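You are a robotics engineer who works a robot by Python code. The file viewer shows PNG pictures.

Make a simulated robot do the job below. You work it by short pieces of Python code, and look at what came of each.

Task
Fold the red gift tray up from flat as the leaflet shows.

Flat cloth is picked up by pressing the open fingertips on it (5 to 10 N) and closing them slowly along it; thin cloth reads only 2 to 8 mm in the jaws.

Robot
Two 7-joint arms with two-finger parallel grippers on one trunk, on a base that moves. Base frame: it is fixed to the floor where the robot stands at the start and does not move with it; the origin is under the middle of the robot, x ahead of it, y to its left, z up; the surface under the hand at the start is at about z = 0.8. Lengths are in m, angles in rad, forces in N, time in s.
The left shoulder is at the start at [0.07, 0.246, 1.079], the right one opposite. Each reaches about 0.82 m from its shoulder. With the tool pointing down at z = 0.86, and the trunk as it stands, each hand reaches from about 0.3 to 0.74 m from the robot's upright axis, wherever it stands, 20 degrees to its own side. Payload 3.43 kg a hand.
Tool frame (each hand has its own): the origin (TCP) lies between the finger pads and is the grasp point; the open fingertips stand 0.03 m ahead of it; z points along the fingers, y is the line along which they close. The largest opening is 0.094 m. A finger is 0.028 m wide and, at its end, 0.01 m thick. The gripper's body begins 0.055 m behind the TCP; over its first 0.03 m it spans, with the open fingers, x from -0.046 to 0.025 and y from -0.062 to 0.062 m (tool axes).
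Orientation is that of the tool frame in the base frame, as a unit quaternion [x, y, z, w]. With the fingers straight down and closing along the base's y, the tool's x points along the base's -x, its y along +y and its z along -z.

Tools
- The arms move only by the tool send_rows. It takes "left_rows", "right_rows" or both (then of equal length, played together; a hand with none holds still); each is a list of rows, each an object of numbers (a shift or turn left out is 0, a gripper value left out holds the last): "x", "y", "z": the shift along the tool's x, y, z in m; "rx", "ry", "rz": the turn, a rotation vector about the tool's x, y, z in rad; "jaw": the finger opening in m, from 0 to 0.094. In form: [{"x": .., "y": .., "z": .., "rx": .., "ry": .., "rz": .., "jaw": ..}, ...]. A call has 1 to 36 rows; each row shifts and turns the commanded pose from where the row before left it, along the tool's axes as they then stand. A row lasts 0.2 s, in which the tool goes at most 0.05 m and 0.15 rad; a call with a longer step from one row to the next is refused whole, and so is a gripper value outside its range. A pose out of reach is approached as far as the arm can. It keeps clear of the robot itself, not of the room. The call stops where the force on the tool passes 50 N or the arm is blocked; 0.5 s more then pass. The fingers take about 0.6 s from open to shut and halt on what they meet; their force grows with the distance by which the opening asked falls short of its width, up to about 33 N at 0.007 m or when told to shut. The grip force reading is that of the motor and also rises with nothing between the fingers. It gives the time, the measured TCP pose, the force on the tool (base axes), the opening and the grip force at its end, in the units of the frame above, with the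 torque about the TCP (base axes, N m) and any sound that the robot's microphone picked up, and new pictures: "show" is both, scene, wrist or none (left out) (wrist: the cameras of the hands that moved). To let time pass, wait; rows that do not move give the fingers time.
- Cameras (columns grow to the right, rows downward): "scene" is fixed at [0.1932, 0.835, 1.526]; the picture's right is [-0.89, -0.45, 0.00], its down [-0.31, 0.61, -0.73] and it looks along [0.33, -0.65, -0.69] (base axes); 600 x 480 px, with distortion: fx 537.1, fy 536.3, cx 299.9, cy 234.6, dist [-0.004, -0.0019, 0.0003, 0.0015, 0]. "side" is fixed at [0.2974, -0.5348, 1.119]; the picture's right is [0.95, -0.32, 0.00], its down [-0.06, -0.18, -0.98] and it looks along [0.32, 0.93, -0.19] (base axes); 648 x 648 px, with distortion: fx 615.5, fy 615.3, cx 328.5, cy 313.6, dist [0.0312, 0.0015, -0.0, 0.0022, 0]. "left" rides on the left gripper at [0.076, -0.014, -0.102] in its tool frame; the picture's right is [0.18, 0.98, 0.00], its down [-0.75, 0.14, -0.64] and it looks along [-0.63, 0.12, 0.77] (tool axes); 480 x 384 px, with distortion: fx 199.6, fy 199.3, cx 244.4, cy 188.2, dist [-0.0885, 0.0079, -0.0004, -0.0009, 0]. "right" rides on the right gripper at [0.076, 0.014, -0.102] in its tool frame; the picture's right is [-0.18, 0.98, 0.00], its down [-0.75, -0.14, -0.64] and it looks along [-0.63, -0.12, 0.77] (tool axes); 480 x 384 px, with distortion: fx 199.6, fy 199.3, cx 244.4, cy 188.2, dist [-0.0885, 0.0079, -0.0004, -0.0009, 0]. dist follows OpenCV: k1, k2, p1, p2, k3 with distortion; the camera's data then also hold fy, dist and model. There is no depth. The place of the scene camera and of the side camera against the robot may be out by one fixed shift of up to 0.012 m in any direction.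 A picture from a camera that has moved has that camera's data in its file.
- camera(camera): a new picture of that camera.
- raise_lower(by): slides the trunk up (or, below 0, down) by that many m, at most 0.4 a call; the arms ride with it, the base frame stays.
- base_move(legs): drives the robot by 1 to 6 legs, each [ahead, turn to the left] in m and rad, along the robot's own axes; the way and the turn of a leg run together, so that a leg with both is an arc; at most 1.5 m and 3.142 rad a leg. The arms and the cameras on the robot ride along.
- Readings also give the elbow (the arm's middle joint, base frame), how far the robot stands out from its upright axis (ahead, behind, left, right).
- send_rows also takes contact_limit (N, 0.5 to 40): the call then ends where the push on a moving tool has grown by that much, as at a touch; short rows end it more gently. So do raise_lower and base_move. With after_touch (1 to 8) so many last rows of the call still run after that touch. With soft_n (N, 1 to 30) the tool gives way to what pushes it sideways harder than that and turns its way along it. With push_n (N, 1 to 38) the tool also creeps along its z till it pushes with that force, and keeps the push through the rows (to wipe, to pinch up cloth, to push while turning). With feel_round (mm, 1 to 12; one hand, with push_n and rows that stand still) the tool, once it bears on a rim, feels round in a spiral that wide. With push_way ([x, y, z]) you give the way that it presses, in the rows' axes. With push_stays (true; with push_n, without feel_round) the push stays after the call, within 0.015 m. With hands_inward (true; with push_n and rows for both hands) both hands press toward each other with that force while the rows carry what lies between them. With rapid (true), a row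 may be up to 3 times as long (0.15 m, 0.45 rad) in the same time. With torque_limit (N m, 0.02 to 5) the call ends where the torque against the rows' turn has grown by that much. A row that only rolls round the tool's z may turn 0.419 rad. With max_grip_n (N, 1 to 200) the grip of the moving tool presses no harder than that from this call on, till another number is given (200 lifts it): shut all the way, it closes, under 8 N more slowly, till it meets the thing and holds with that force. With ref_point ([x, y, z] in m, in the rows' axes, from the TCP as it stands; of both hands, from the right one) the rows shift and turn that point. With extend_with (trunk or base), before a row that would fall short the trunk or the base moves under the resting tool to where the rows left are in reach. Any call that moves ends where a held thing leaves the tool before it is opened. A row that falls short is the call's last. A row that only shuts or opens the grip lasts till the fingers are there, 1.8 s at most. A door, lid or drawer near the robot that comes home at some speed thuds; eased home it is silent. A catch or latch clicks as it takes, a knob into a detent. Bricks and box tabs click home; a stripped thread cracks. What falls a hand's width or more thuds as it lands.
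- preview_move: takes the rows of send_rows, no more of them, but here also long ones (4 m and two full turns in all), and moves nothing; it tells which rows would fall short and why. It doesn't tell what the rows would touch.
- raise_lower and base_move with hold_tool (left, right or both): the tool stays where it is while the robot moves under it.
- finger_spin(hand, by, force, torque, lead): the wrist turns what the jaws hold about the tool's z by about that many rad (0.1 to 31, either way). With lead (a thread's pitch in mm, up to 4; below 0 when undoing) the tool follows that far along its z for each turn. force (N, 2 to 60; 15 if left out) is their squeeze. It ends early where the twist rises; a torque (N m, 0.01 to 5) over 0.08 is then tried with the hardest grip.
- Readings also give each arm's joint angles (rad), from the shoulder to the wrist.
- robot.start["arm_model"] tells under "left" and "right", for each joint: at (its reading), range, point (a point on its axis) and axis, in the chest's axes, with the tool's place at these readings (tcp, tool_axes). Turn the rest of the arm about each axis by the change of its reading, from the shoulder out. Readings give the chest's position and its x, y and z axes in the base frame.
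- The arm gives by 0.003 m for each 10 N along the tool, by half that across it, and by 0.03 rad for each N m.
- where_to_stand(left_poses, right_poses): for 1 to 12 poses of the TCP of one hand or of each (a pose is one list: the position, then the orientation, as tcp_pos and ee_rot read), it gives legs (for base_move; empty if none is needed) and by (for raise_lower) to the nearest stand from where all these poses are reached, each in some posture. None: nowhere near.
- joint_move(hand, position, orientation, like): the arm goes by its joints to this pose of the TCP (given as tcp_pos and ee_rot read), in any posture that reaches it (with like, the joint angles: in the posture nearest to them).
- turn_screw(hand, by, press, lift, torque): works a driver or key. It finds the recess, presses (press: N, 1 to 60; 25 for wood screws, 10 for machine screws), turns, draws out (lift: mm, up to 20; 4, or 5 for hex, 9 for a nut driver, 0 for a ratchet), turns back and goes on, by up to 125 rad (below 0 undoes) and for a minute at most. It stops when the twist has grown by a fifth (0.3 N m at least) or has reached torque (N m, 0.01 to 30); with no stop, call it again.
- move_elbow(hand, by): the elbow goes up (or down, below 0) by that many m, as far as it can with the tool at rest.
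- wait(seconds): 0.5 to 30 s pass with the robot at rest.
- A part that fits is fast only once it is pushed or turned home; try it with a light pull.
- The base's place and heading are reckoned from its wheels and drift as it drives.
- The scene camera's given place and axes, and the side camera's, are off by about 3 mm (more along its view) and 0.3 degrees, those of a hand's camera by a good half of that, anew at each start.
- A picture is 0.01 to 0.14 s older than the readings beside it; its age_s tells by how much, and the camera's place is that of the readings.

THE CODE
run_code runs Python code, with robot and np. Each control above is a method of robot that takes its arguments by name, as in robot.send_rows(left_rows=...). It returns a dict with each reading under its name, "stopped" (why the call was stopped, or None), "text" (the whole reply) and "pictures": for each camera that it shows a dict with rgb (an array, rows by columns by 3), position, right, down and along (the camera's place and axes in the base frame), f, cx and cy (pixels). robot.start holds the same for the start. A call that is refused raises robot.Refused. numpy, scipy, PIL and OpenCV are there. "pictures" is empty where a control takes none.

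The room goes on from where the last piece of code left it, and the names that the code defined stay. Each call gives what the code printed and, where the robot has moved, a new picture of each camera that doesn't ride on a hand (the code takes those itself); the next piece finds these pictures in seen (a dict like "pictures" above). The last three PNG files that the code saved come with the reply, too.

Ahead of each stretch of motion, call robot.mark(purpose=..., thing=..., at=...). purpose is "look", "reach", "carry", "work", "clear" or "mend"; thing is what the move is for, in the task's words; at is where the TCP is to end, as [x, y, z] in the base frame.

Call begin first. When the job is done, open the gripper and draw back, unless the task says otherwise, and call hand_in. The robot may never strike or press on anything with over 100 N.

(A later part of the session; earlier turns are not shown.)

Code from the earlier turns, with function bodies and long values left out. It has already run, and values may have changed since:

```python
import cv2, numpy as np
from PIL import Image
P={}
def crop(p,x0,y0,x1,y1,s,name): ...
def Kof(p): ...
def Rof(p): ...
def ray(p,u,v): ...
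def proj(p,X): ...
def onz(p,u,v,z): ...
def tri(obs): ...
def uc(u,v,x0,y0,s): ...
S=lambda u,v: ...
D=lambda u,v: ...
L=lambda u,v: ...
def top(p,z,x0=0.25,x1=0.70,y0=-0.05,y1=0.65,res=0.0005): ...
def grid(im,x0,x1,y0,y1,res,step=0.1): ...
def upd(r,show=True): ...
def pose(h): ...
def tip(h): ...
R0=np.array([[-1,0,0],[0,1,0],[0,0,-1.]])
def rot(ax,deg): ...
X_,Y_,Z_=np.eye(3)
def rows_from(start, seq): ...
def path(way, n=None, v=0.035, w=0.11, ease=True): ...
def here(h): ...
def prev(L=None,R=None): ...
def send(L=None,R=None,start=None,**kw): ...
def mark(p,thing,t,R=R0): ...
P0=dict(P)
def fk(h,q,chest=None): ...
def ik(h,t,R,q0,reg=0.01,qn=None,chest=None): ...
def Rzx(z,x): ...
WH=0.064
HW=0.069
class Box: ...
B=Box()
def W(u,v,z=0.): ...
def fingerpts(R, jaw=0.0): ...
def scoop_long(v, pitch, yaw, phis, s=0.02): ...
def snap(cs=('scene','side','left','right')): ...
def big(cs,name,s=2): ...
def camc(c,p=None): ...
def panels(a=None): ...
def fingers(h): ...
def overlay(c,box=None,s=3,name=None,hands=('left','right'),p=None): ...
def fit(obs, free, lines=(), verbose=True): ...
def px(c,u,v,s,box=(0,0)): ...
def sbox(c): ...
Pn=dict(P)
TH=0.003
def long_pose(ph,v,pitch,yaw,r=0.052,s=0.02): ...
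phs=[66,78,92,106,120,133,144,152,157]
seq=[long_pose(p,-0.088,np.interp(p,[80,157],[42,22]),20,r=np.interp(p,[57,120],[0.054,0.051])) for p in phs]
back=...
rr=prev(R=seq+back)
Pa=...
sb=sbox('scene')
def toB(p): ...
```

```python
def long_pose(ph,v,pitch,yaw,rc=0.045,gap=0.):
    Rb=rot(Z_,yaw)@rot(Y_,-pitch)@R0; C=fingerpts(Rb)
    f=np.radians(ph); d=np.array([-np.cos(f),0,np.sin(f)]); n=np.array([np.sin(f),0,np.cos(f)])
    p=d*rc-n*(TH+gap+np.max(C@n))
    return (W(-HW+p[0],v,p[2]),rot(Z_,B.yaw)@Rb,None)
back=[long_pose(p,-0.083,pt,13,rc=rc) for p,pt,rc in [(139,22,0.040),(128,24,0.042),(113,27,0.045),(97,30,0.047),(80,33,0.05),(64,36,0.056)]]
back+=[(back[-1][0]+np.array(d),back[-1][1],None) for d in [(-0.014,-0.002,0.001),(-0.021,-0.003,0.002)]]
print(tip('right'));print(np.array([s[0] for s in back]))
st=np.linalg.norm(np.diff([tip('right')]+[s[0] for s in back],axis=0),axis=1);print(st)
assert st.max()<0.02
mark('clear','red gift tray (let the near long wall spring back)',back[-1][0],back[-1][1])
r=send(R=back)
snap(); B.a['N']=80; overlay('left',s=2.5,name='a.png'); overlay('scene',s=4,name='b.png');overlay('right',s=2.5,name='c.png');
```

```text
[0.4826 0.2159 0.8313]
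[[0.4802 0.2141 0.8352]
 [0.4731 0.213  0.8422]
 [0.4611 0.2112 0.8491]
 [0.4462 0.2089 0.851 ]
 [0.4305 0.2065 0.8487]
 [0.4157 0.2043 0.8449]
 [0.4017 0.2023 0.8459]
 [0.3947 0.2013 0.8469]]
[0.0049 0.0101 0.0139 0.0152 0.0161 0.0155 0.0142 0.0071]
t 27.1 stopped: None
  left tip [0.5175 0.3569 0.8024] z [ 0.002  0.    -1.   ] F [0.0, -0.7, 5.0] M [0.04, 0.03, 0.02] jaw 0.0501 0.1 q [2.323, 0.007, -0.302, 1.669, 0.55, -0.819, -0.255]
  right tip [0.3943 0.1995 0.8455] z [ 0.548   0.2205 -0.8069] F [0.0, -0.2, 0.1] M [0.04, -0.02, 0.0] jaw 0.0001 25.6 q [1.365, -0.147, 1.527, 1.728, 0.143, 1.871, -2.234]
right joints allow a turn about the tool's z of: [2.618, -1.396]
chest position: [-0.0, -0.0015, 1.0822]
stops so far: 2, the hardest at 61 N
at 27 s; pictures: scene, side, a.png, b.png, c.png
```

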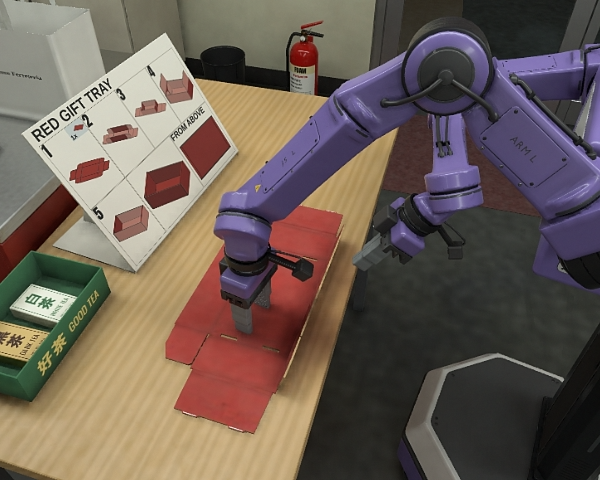

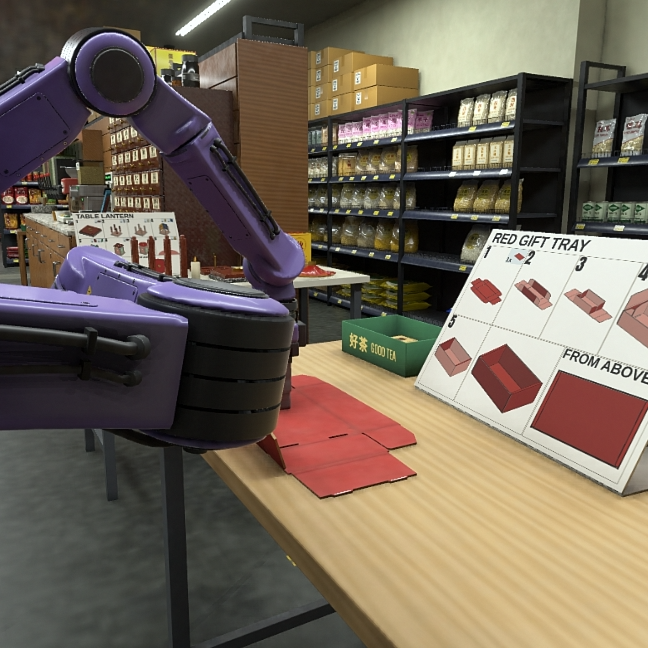

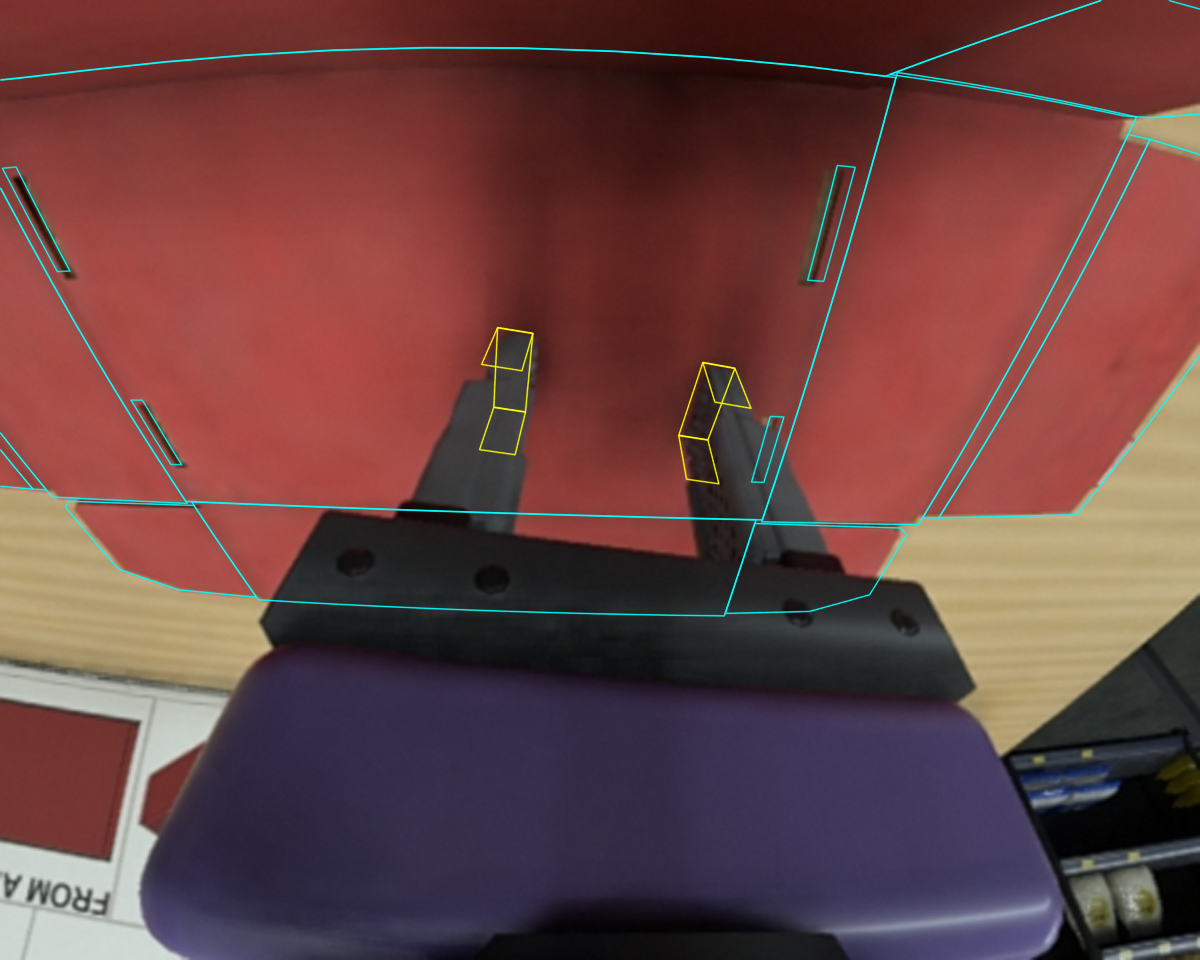

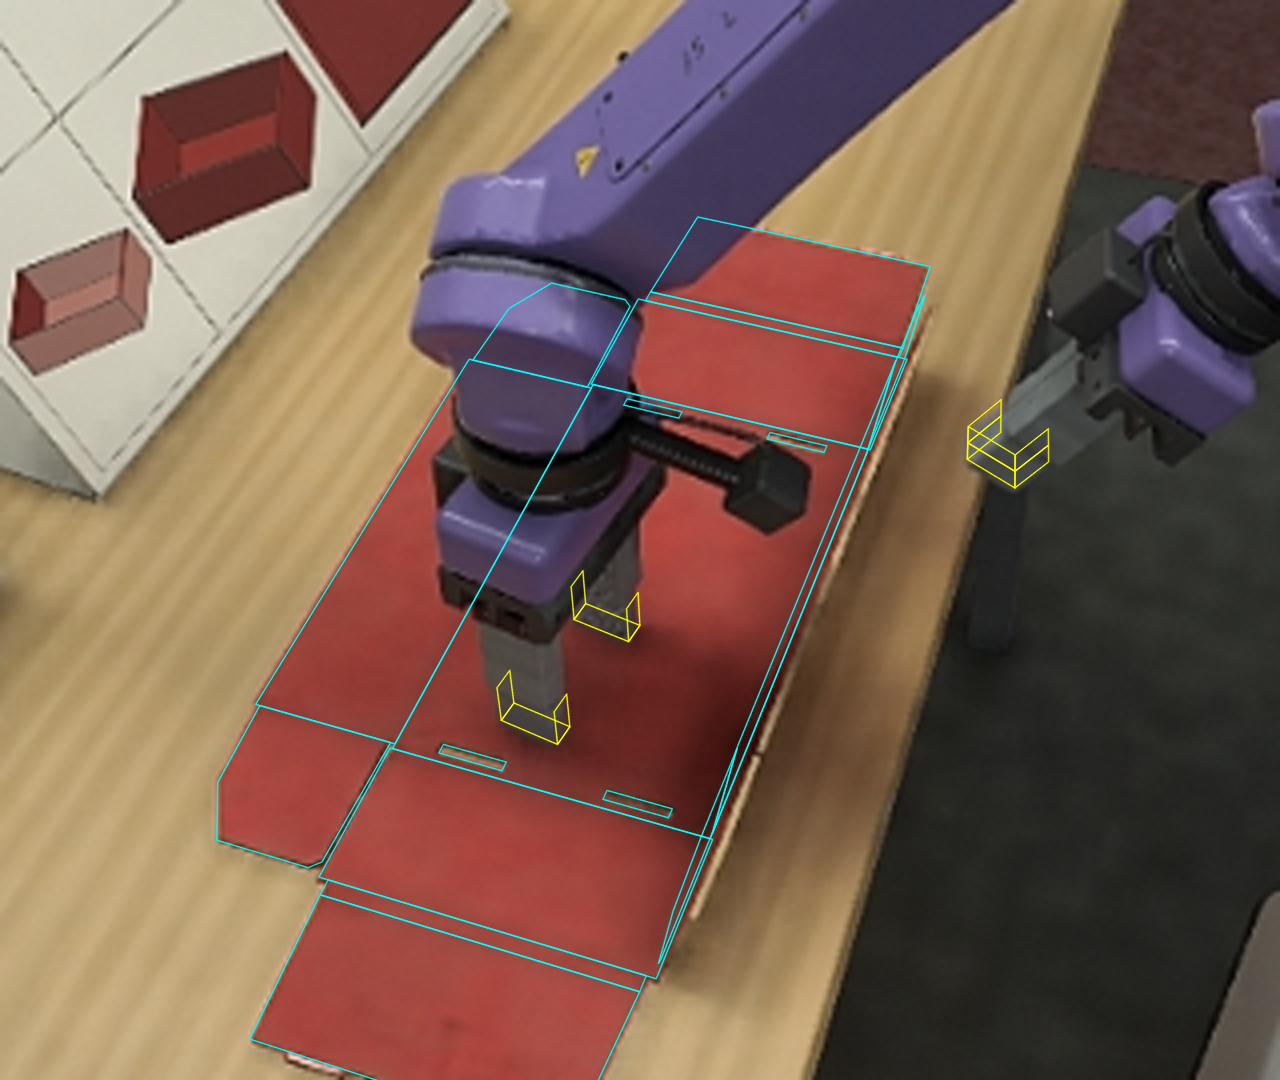

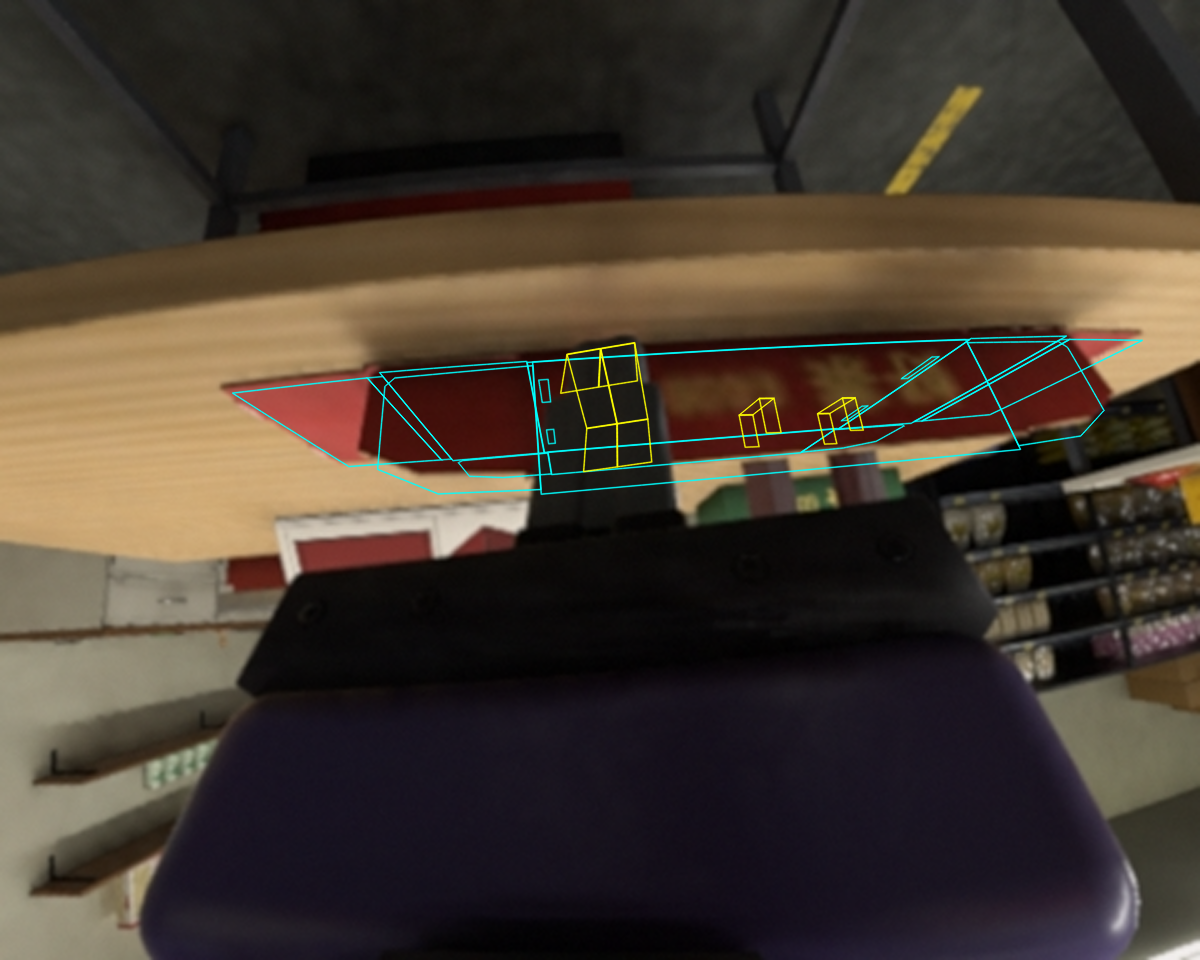

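```python
sb=sbox('scene')
fit([('scene','N',2,*px('scene',756,752,4,sb)),('scene','NL',3,*px('scene',692,917,4,sb))],['N','NL'])
old=P['scene']['rgb'].copy()
import time; time.sleep(2)
snap(); r=robot.camera(camera='scene'); print(r.get('t'))
crop(P['left'],0,0,480,130,3,'b.png')
overlay('scene',box=(240,250,360,420),s=7,name='a.png')
crop(P['scene'],240,250,360,420,7,'c.png')
```

```text
{'N': np.float64(73.4), 'NL': np.float64(-1.7)} rms mm 0.3
None
at 27 s; pictures: b.png, a.png, c.png
```

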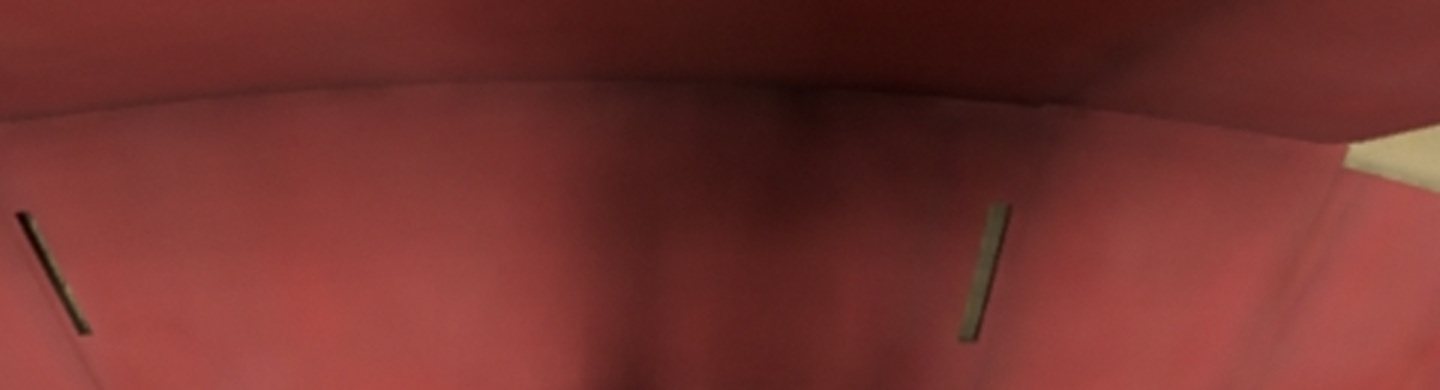

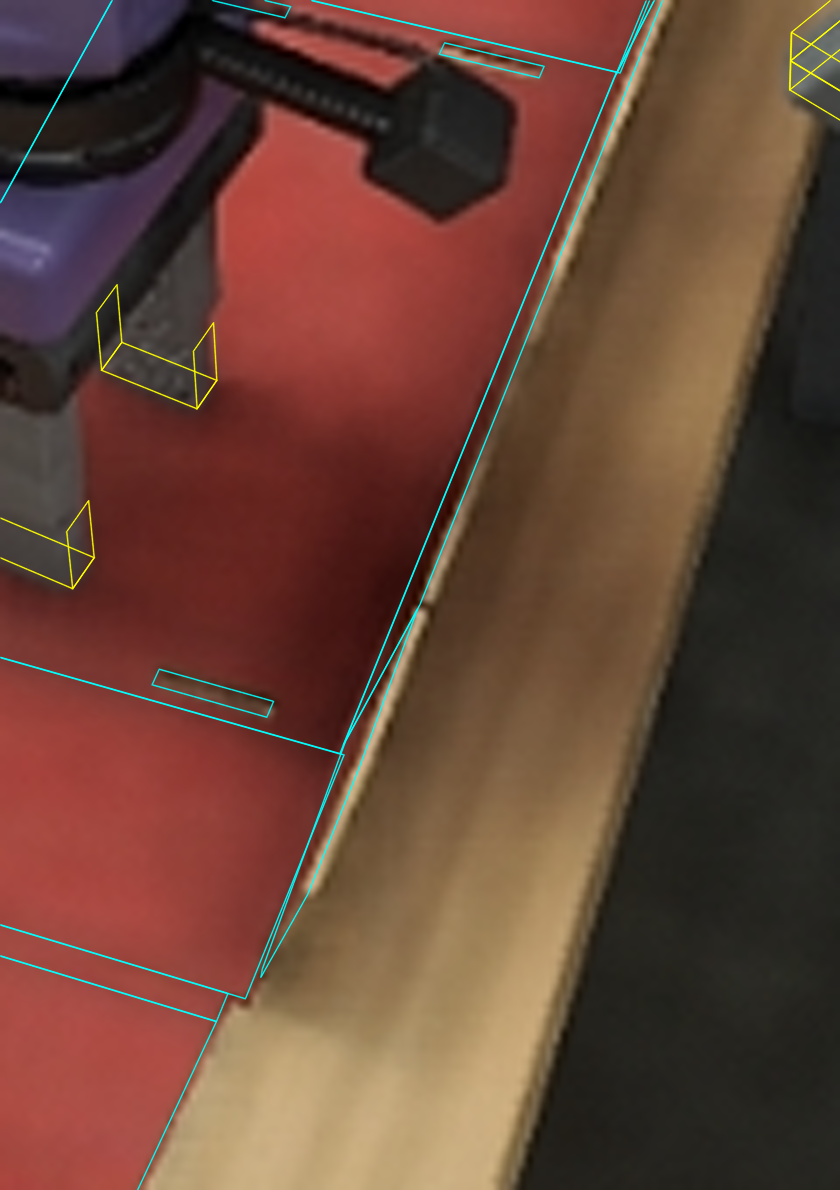

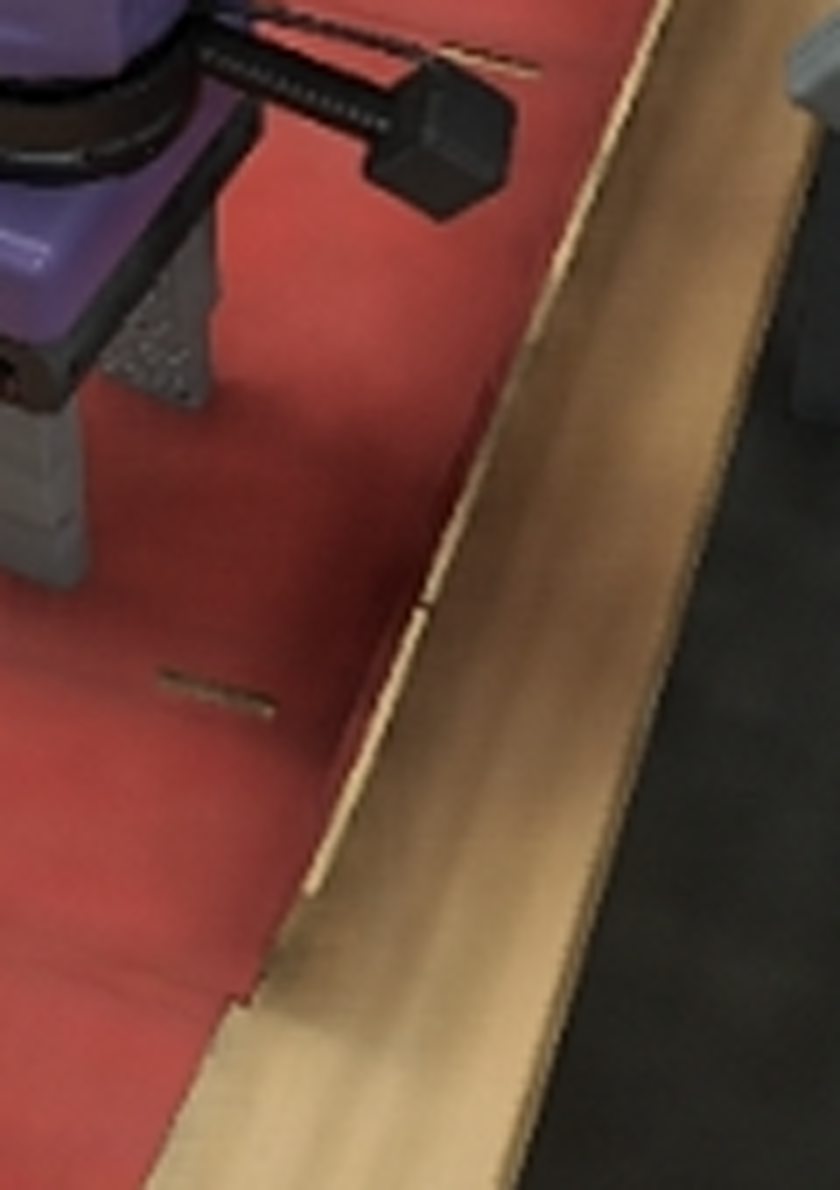

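```python
def rolling(hinge,dfun,nfun,phis,Rfun,r0,jaw=0.,th=TH):
    # fingertip rolls on a flap without sliding; everything in box axes; returns (tip,R) in box axes
    fine=np.unique(np.r_[np.linspace(phis[0],phis[-1],200),phis]); 
    if phis[-1]<phis[0]: fine=fine[::-1]
    out={}; k=None; r=r0; Cprev=None
    for ph in fine:
        Rb=Rfun(ph); C=fingerpts(Rb,jaw); d=dfun(ph); n=nfun(ph); k2=int(np.argmax(C@n))
        if k is not None and k2!=k: r=r+(C[k2]-C[k])@d
        k=k2
        out[ph]=(hinge(ph)+d*(r-C[k]@d)-n*(th+C[k]@n),Rb,r)
    return [out[p] for p in phis]
def toW(seq,jaw=None): return [(W(*a[0]),rot(Z_,B.yaw)@a[1],jaw) for a in seq]
dN=lambda p:np.array([-np.cos(np.radians(p)),0,np.sin(np.radians(p))]); nN=lambda p:np.array([np.sin(np.radians(p)),0,np.cos(np.radians(p))])
def check(h,seq,lim=0.03):
    T=np.array([tip(h)]+[s[0] for s in seq]); st=np.linalg.norm(np.diff(T,axis=0),axis=1)
    print(h,'steps mm',np.round(st*1000).astype(int)); assert st.max()<lim
RN=lambda p:rot(Z_,13)@rot(Y_,-np.interp(p,[73,150],[36,21]))@R0
phs=[66,76,88,100,112,124,135,145,153,160,165,168]
sq=rolling(lambda p:np.array([-HW,-0.083,0]),dN,nN,phs,RN,0.057)
for p,a in zip(phs,sq): print(p,a[0],round(a[2],4))
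seq=toW(sq); seq=[((tip('right')+seq[0][0])/2,seq[0][1],None)]+seq
check('right',seq)
Rl=rot(Z_,B.yaw)@R0
Lp=path([here('left'),(W(0.02,0.05,0.010),rot(Z_,4)@R0,0.05),(W(0.032,0.048,0.004),Rl,0.05)],n=4)
check('left',Lp)
prev(L=Lp+[Lp[-1]]*len(seq),R=[(tip('right'),pose('right')[1],None)]*4+seq)
```

```text
66 [-0.1078 -0.083   0.0429] 0.057
76 [-0.0987 -0.083   0.0468] 0.057
88 [-0.0873 -0.083   0.0495] 0.057
100 [-0.0756 -0.083   0.0498] 0.057
112 [-0.0642 -0.083   0.0476] 0.057
124 [-0.0537 -0.083   0.043 ] 0.057
135 [-0.0451 -0.083   0.037 ] 0.057
145 [-0.0385 -0.083   0.0301] 0.057
153 [-0.0341 -0.083   0.0237] 0.057
160 [-0.0312 -0.083   0.0181] 0.0306
165 [-0.0302 -0.083   0.0157] 0.0306
168 [-0.0297 -0.083   0.0141] 0.0306
right steps mm [12 12 10 12 12 12 12 11 10  8  6  3  2]
left steps mm [5 8 9 4]
every row is in reach
at 27 s; pictures: scene, side
```

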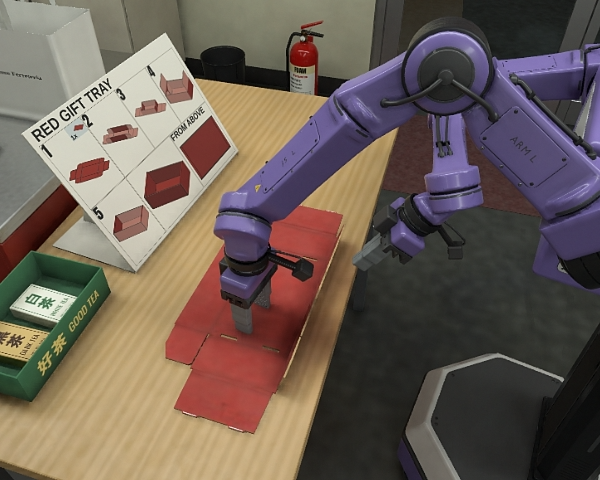

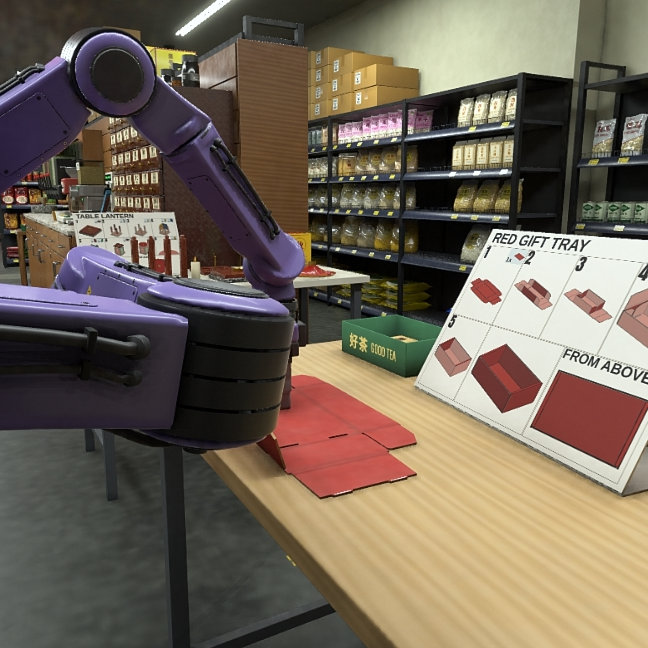

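```python
mark('mend','red gift tray (re-seat the holding fingers behind the wall\'s sweep)',Lp[-1][0],Rl)
r=send(L=Lp)
r=upd(robot.send_rows(left_rows=[{}]*4,push_n=18,push_stays=True))
mark('work','red gift tray (fold the near long wall nearly flat so that it stays upright)',seq[-1][0],seq[-1][1])
r=send(R=seq+[seq[-1]]*2,contact_limit=14)
snap(); Pa=dict(P); B.a['N']=162; overlay('left',s=2.5,name='a.png'); overlay('side',box=(220,340,440,520),s=5,name='b.png');overlay('scene',s=4,name='c.png');
```

```text
t 28.3 stopped: None
  left tip [0.5369 0.3552 0.8055] z [-0.0018 -0.0021 -1.    ] F [-0.7, -0.7, 0.9] M [0.01, 0.0, 0.02] jaw 0.0501 0.1 q [2.279, -0.016, -0.318, 1.58, 0.599, -0.887, -0.089]
  right tip [0.3938 0.2012 0.8465] z [ 0.5476  0.2161 -0.8083] F [-0.4, 0.6, 0.3] M [0.01, 0.03, 0.0] jaw 0.0001 25.3 q [1.367, -0.147, 1.527, 1.726, 0.145, 1.871, -2.234]
left joints allow a turn about the tool's z of: [4.014, -3.316]
chest position: [0.0011, -0.0, 1.0817]
stops so far: 2, the hardest at 61 N
t 29.3 stopped: None
  left tip [0.5369 0.355  0.8021] z [ 0.004   0.0003 -1.    ] F [-1.8, 0.2, 17.2] M [-0.05, 0.09, 0.03] jaw 0.0501 0.0 q [2.265, -0.01, -0.316, 1.571, 0.597, -0.876, -0.093]
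  right tip [0.392  0.2013 0.8471] z [ 0.5487  0.2181 -0.807 ] F [0.9, 1.3, 0.3] M [-0.04, -0.02, -0.03] jaw 0.0001 25.6 q [1.365, -0.147, 1.527, 1.726, 0.143, 1.869, -2.234]
left joints allow a turn about the tool's z of: [4.014, -3.316]
chest position: [-0.0012, -0.0011, 1.0824]
stops so far: 2, the hardest at 61 N
t 34.8 stopped: stopped in row 11 (right hand): the force on the tool changed by as much as was asked; the commanded pose now lies on the row's line, as far along as the tool got
  left tip [0.537  0.3551 0.8021] z [ 0.0058  0.0024 -1.    ] F [1.1, 1.6, 18.5] M [-0.04, 0.09, 0.05] jaw 0.0501 0.0 q [2.271, -0.012, -0.316, 1.571, 0.597, -0.881, -0.091]
  right tip [0.4874 0.2132 0.8348] z [ 0.3337  0.1283 -0.9339] F [-4.1, -2.7, 2.1] M [-0.04, 0.05, -0.03] jaw 0.0001 25.8 q [1.367, -0.276, 1.665, 1.155, 0.48, 1.74, -2.63]
right joints allow a turn about the tool's z of: [2.094, -0.524]
chest position: [-0.0025, -0.0016, 1.0783]
stops so far: 2, the hardest at 61 N
stopped in row 11 (right hand): the force on the tool changed by as much as was asked; the commanded pose now lies on the row's line, as far along as the tool got
at 35 s; pictures: scene, side, a.png, b.png, c.png
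```

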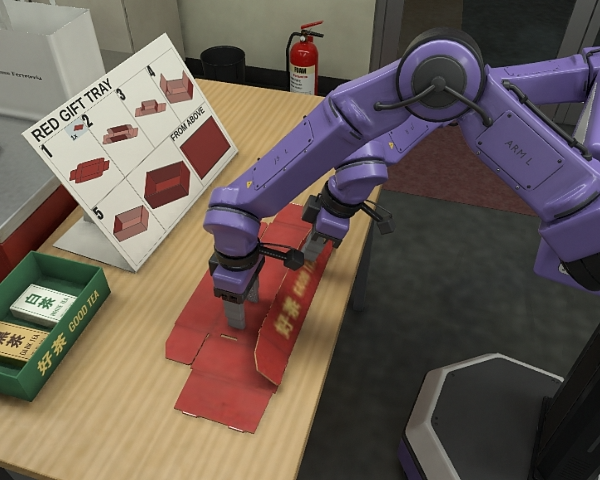

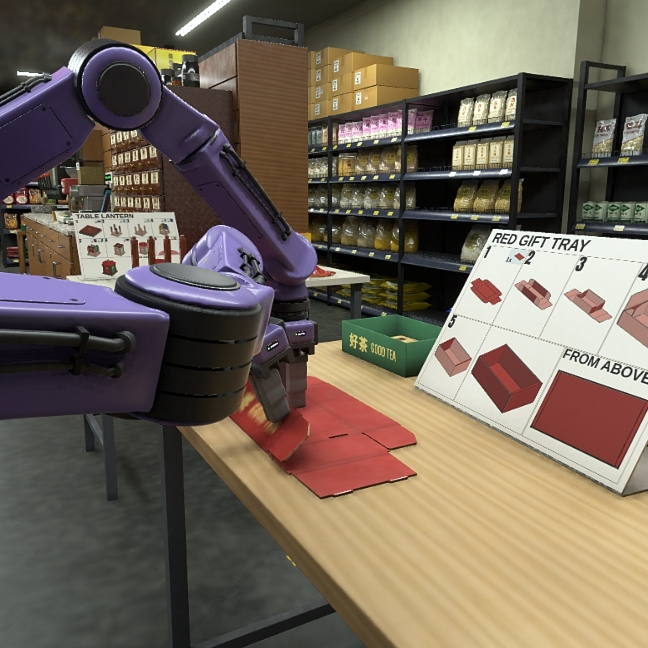

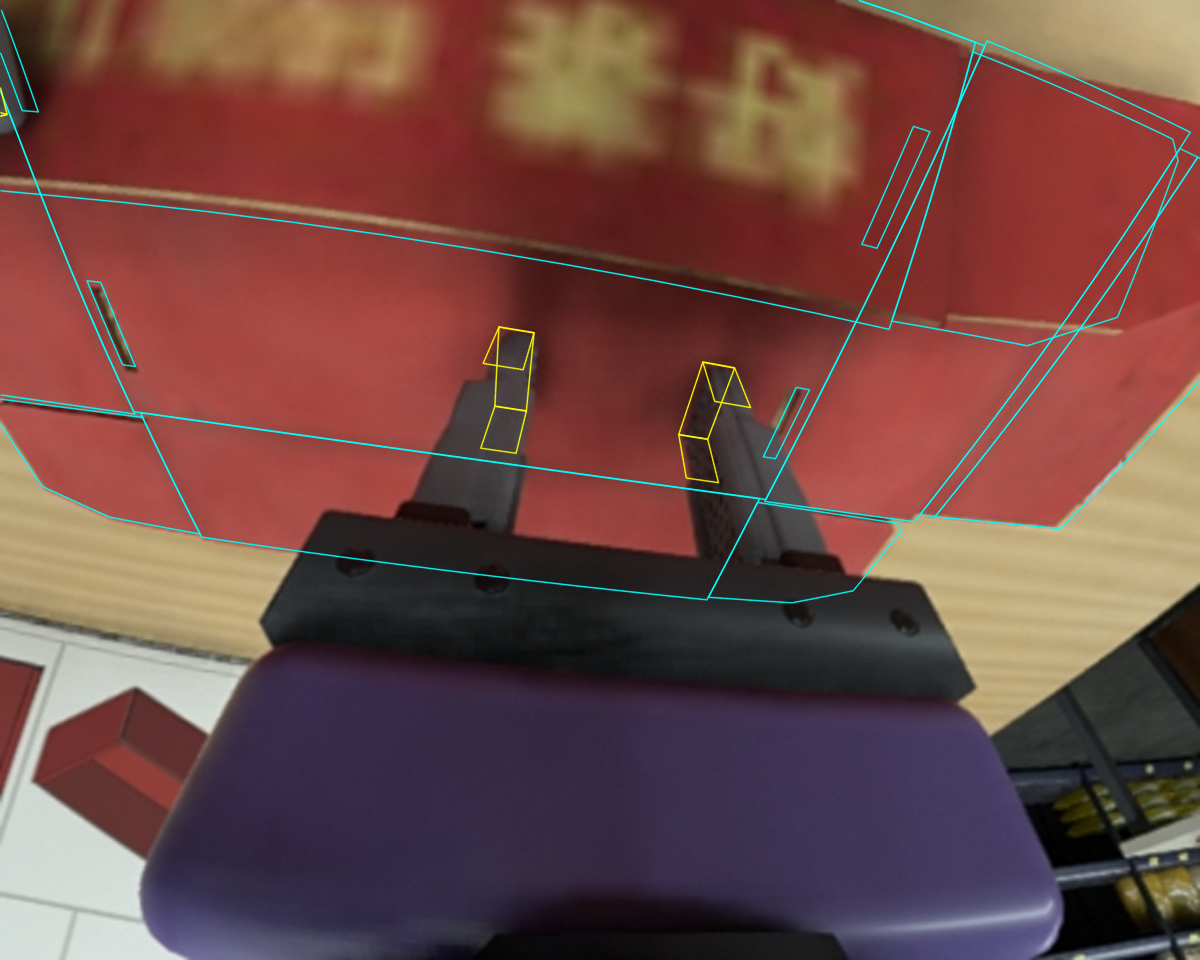

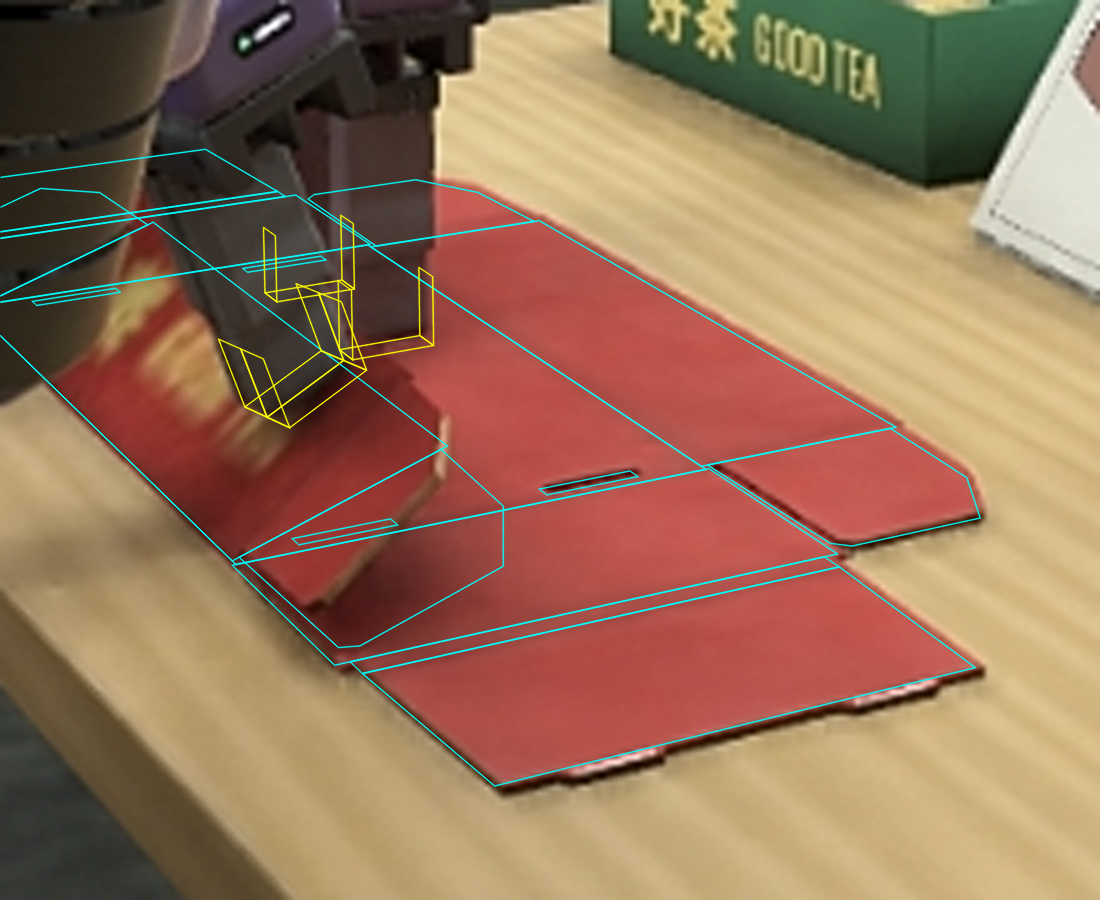

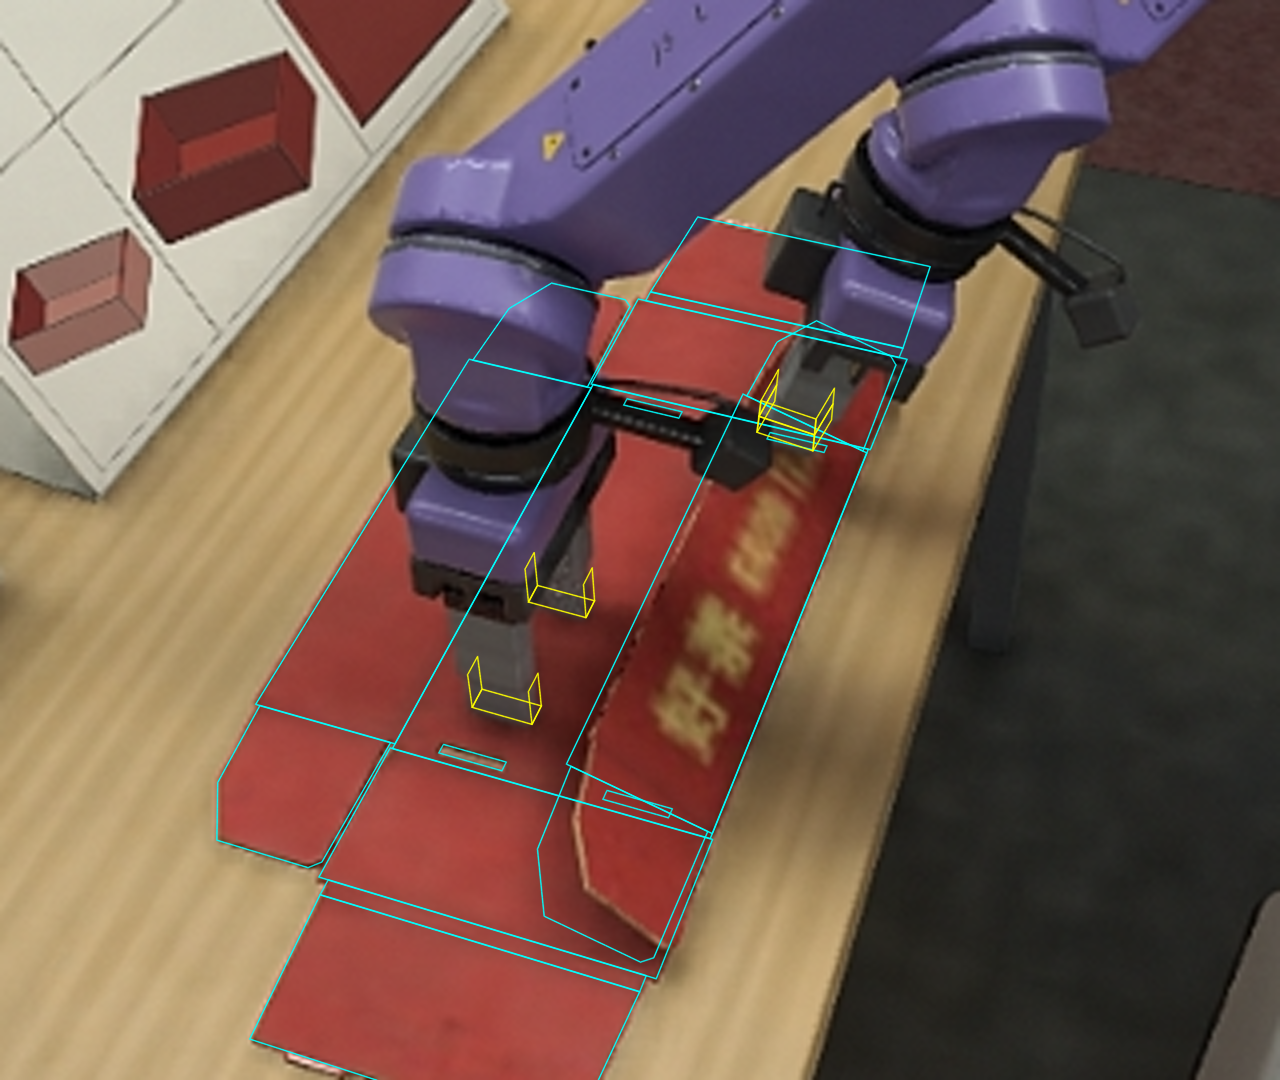

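```python
for s in [1,2,3]:
    r=robot.wait(seconds=s); upd(r,show=False); print(r['t'],r['right_ft_force'],r['right_moment'],r['left_ft_force'],r['right_tcp_pos'])
snap()
fit([('left','N',2,*px('left',944,326,2.5))],['N'],lines=[('left','N',2,3,*px('left',400,232,2.5)),('left','N',2,3,*px('left',100,192,2.5))])
overlay('left',s=2.5,name='a.png');
print([toB(tip('right')+c) for c in fingerpts(pose('right')[1])])
```

```text
35.9 [-5.6, -1.9, 1.4] [-0.04, 0.05, -0.02] [0.9, 2.7, 19.2] [0.4772, 0.2094, 0.8631]
37.9 [-4.0, -1.9, 2.6] [-0.04, 0.04, -0.08] [-0.2, 1.3, 17.6] [0.4773, 0.2094, 0.8631]
40.9 [-5.6, -2.0, 3.0] [-0.02, 0.04, -0.03] [0.5, 1.5, 19.0] [0.4774, 0.2094, 0.8631]
{'N': np.float64(146.2)} rms mm 1.07
[array([-0.023 , -0.0917,  0.0375]), array([-0.0276, -0.0722,  0.0374]), array([-0.0476, -0.0975,  0.0278]), array([-0.0521, -0.078 ,  0.0278])]
at 41 s; pictures: scene, side, a.png
```

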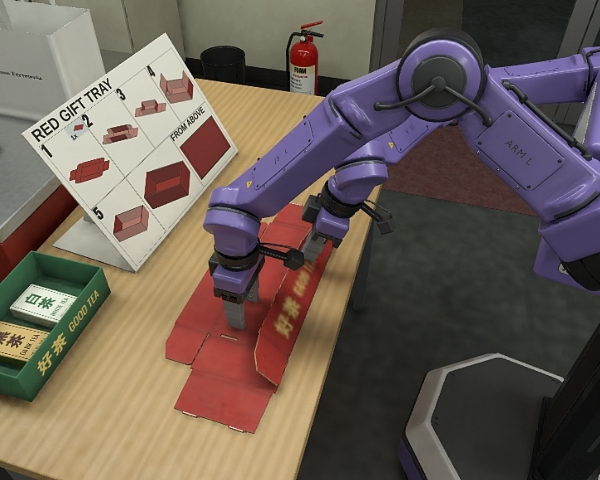

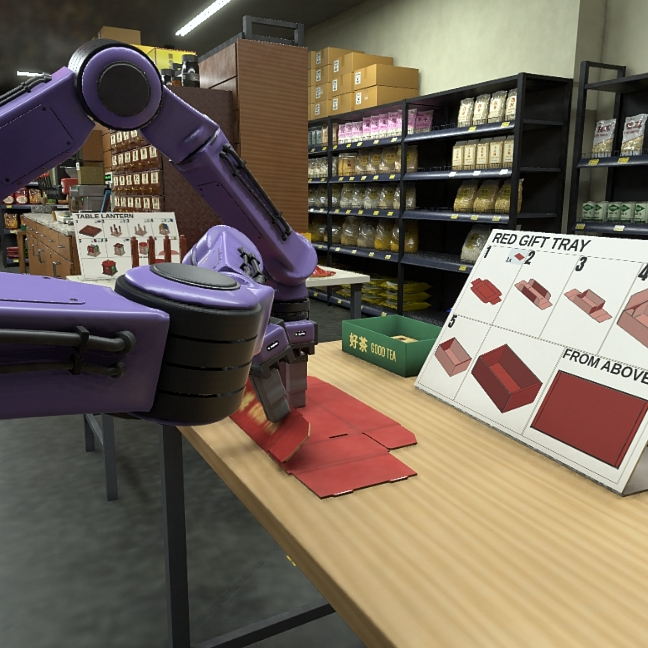

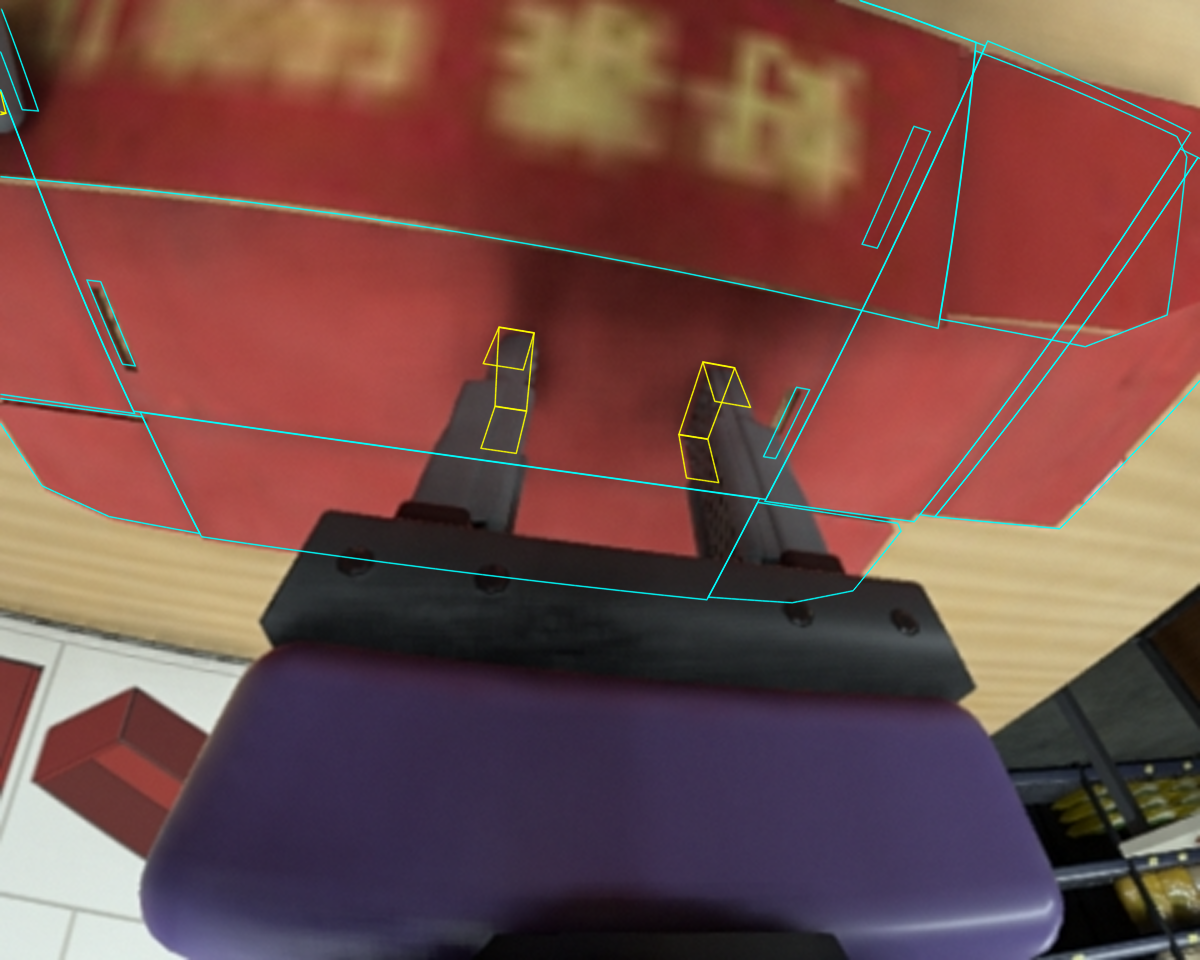

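```python
phb=[138,126,112,97,82,68]
back=toW(rolling(lambda p:np.array([-HW,-0.083,0]),dN,nN,[145]+phb,RN,0.057))[1:]
Rwait=rot(Z_,14)@rot(Y_,-30)@R0
back+=path([(back[-1][0],back[-1][1],0),((0.385,0.15,0.885),back[-1][1],0),((0.35,-0.07,0.94),Rwait,0)],n=9,ease=False)
back=[(a,b,None) for a,b,c in back]
back[-1:]=[((back[-2][0]*0.35+back[-1][0]*0.65),back[-1][1],None),back[-1]]
check('right',back,0.045)
Rg=rot(Z_,B.yaw+90)@R0
gp=np.array([-0.074,-0.035,0.028])
Lgo=path([here('left'),(W(0.022,0.04,0.05),rot(Z_,B.yaw+15)@R0,0.05),(W(-0.035,0.0,0.09),rot(Z_,B.yaw+60)@R0,0.05),(W(-0.080,-0.035,0.072),Rg,0.05),(W(*gp),Rg,0.045)],w=0.13)
print(len(Lgo)); check('left',Lgo,0.045)
cE=np.array([0.470,0.089,B.c[2]]); yE=10.6-180
def turn_seq(c0,y0,g,Rrel,n=26,lift=0.014):
    k=np.arange(n)+0.5; sp=np.minimum(1,np.minimum(k,n-k)/2.5); f=np.cumsum(sp)/sp.sum(); out=[]
    for a in f:
        c=c0+(cE-c0)*a+np.array([-0.032*np.sin(np.pi*a),0,0]); c[2]=c0[2]+min(lift,lift*a/0.06,0.004+lift*(1-a)/0.1)
        Rz=rot(Z_,y0+(yE-y0)*a); out.append((c+Rz@g,Rz@Rrel,None))
    return out
Lt=turn_seq(B.c,B.yaw,gp,rot(Z_,90)@R0)
print(len(Lt),Lt[-1][0])
sub=[Lgo[i] for i in range(1,len(Lgo),2)]+[Lgo[-1]]+Lt[1::2]
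rb=[back[3],back[6],back[10],back[-1]]
prev(L=[(tip('left'),pose('left')[1],None)]*4+sub,R=rb+[back[-1]]*len(sub))
```

```text
right steps mm [ 6 11 13 14 15 14 35 33 31 32 33 34 35 36 24 13]
16
left steps mm [ 7 21 22 14 14 14 13 13 13 13 17 18 14 12 28 11]
26 [0.5363 0.137  0.8344]
right hand would fall short: row 4, 5, 6, 7, 8, 9, 10, 11, 12, 13, 14, 15, 16, 17, 18, 19, 20, 21, 22, 23, 24, 25, 26 (row 4: joint 4 at its end (1 is at the shoulder); short by 0.025 m and 0.017 rad; the last pose is in reach with the trunk moved by -0.05 m; with extend_with the robot looks for a place from which the rows are in reach)
at 41 s; pictures: scene, side
```

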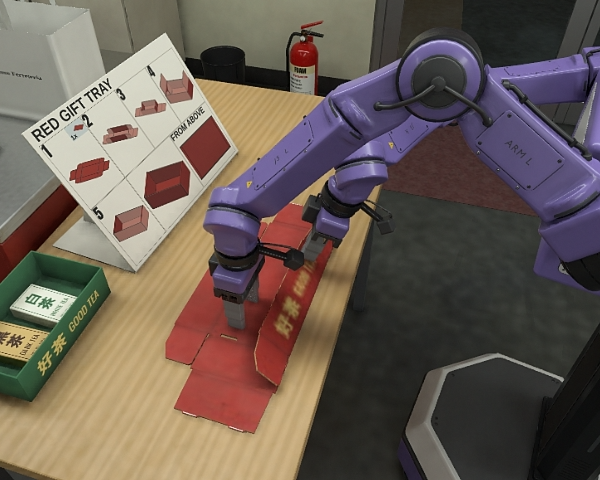

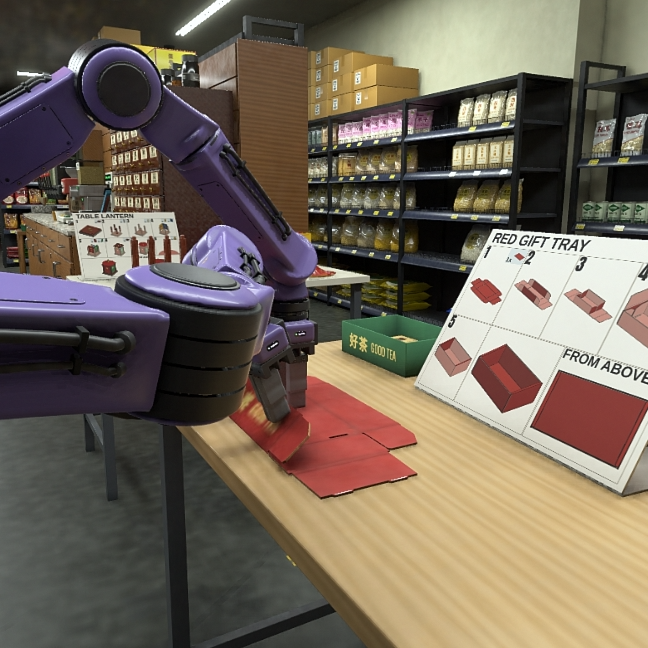

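```python
back=toW(rolling(lambda p:np.array([-HW,-0.083,0]),dN,nN,[145]+phb,RN,0.057))[1:]
Rwait=rot(Z_,16)@rot(Y_,-28)@R0
back+=path([(back[-1][0],back[-1][1],0),((0.39,0.15,0.885),back[-1][1],0),((0.375,-0.02,0.925),Rwait,0)],n=8,ease=False)
back=[(a,b,None) for a,b,c in back]
back[-1:]=[((back[-2][0]*0.35+back[-1][0]*0.65),back[-1][1],None),back[-1]]
check('right',back,0.045)
rb=[back[3],back[6],back[10],back[-1]]
prev(L=[(tip('left'),pose('left')[1],None)]*4+sub,R=rb+[back[-1]]*len(sub))
```

```text
right steps mm [ 6 11 13 14 15 14 33 31 29 29 30 31 33 22 12]
every row is in reach
at 41 s; pictures: scene, side
```

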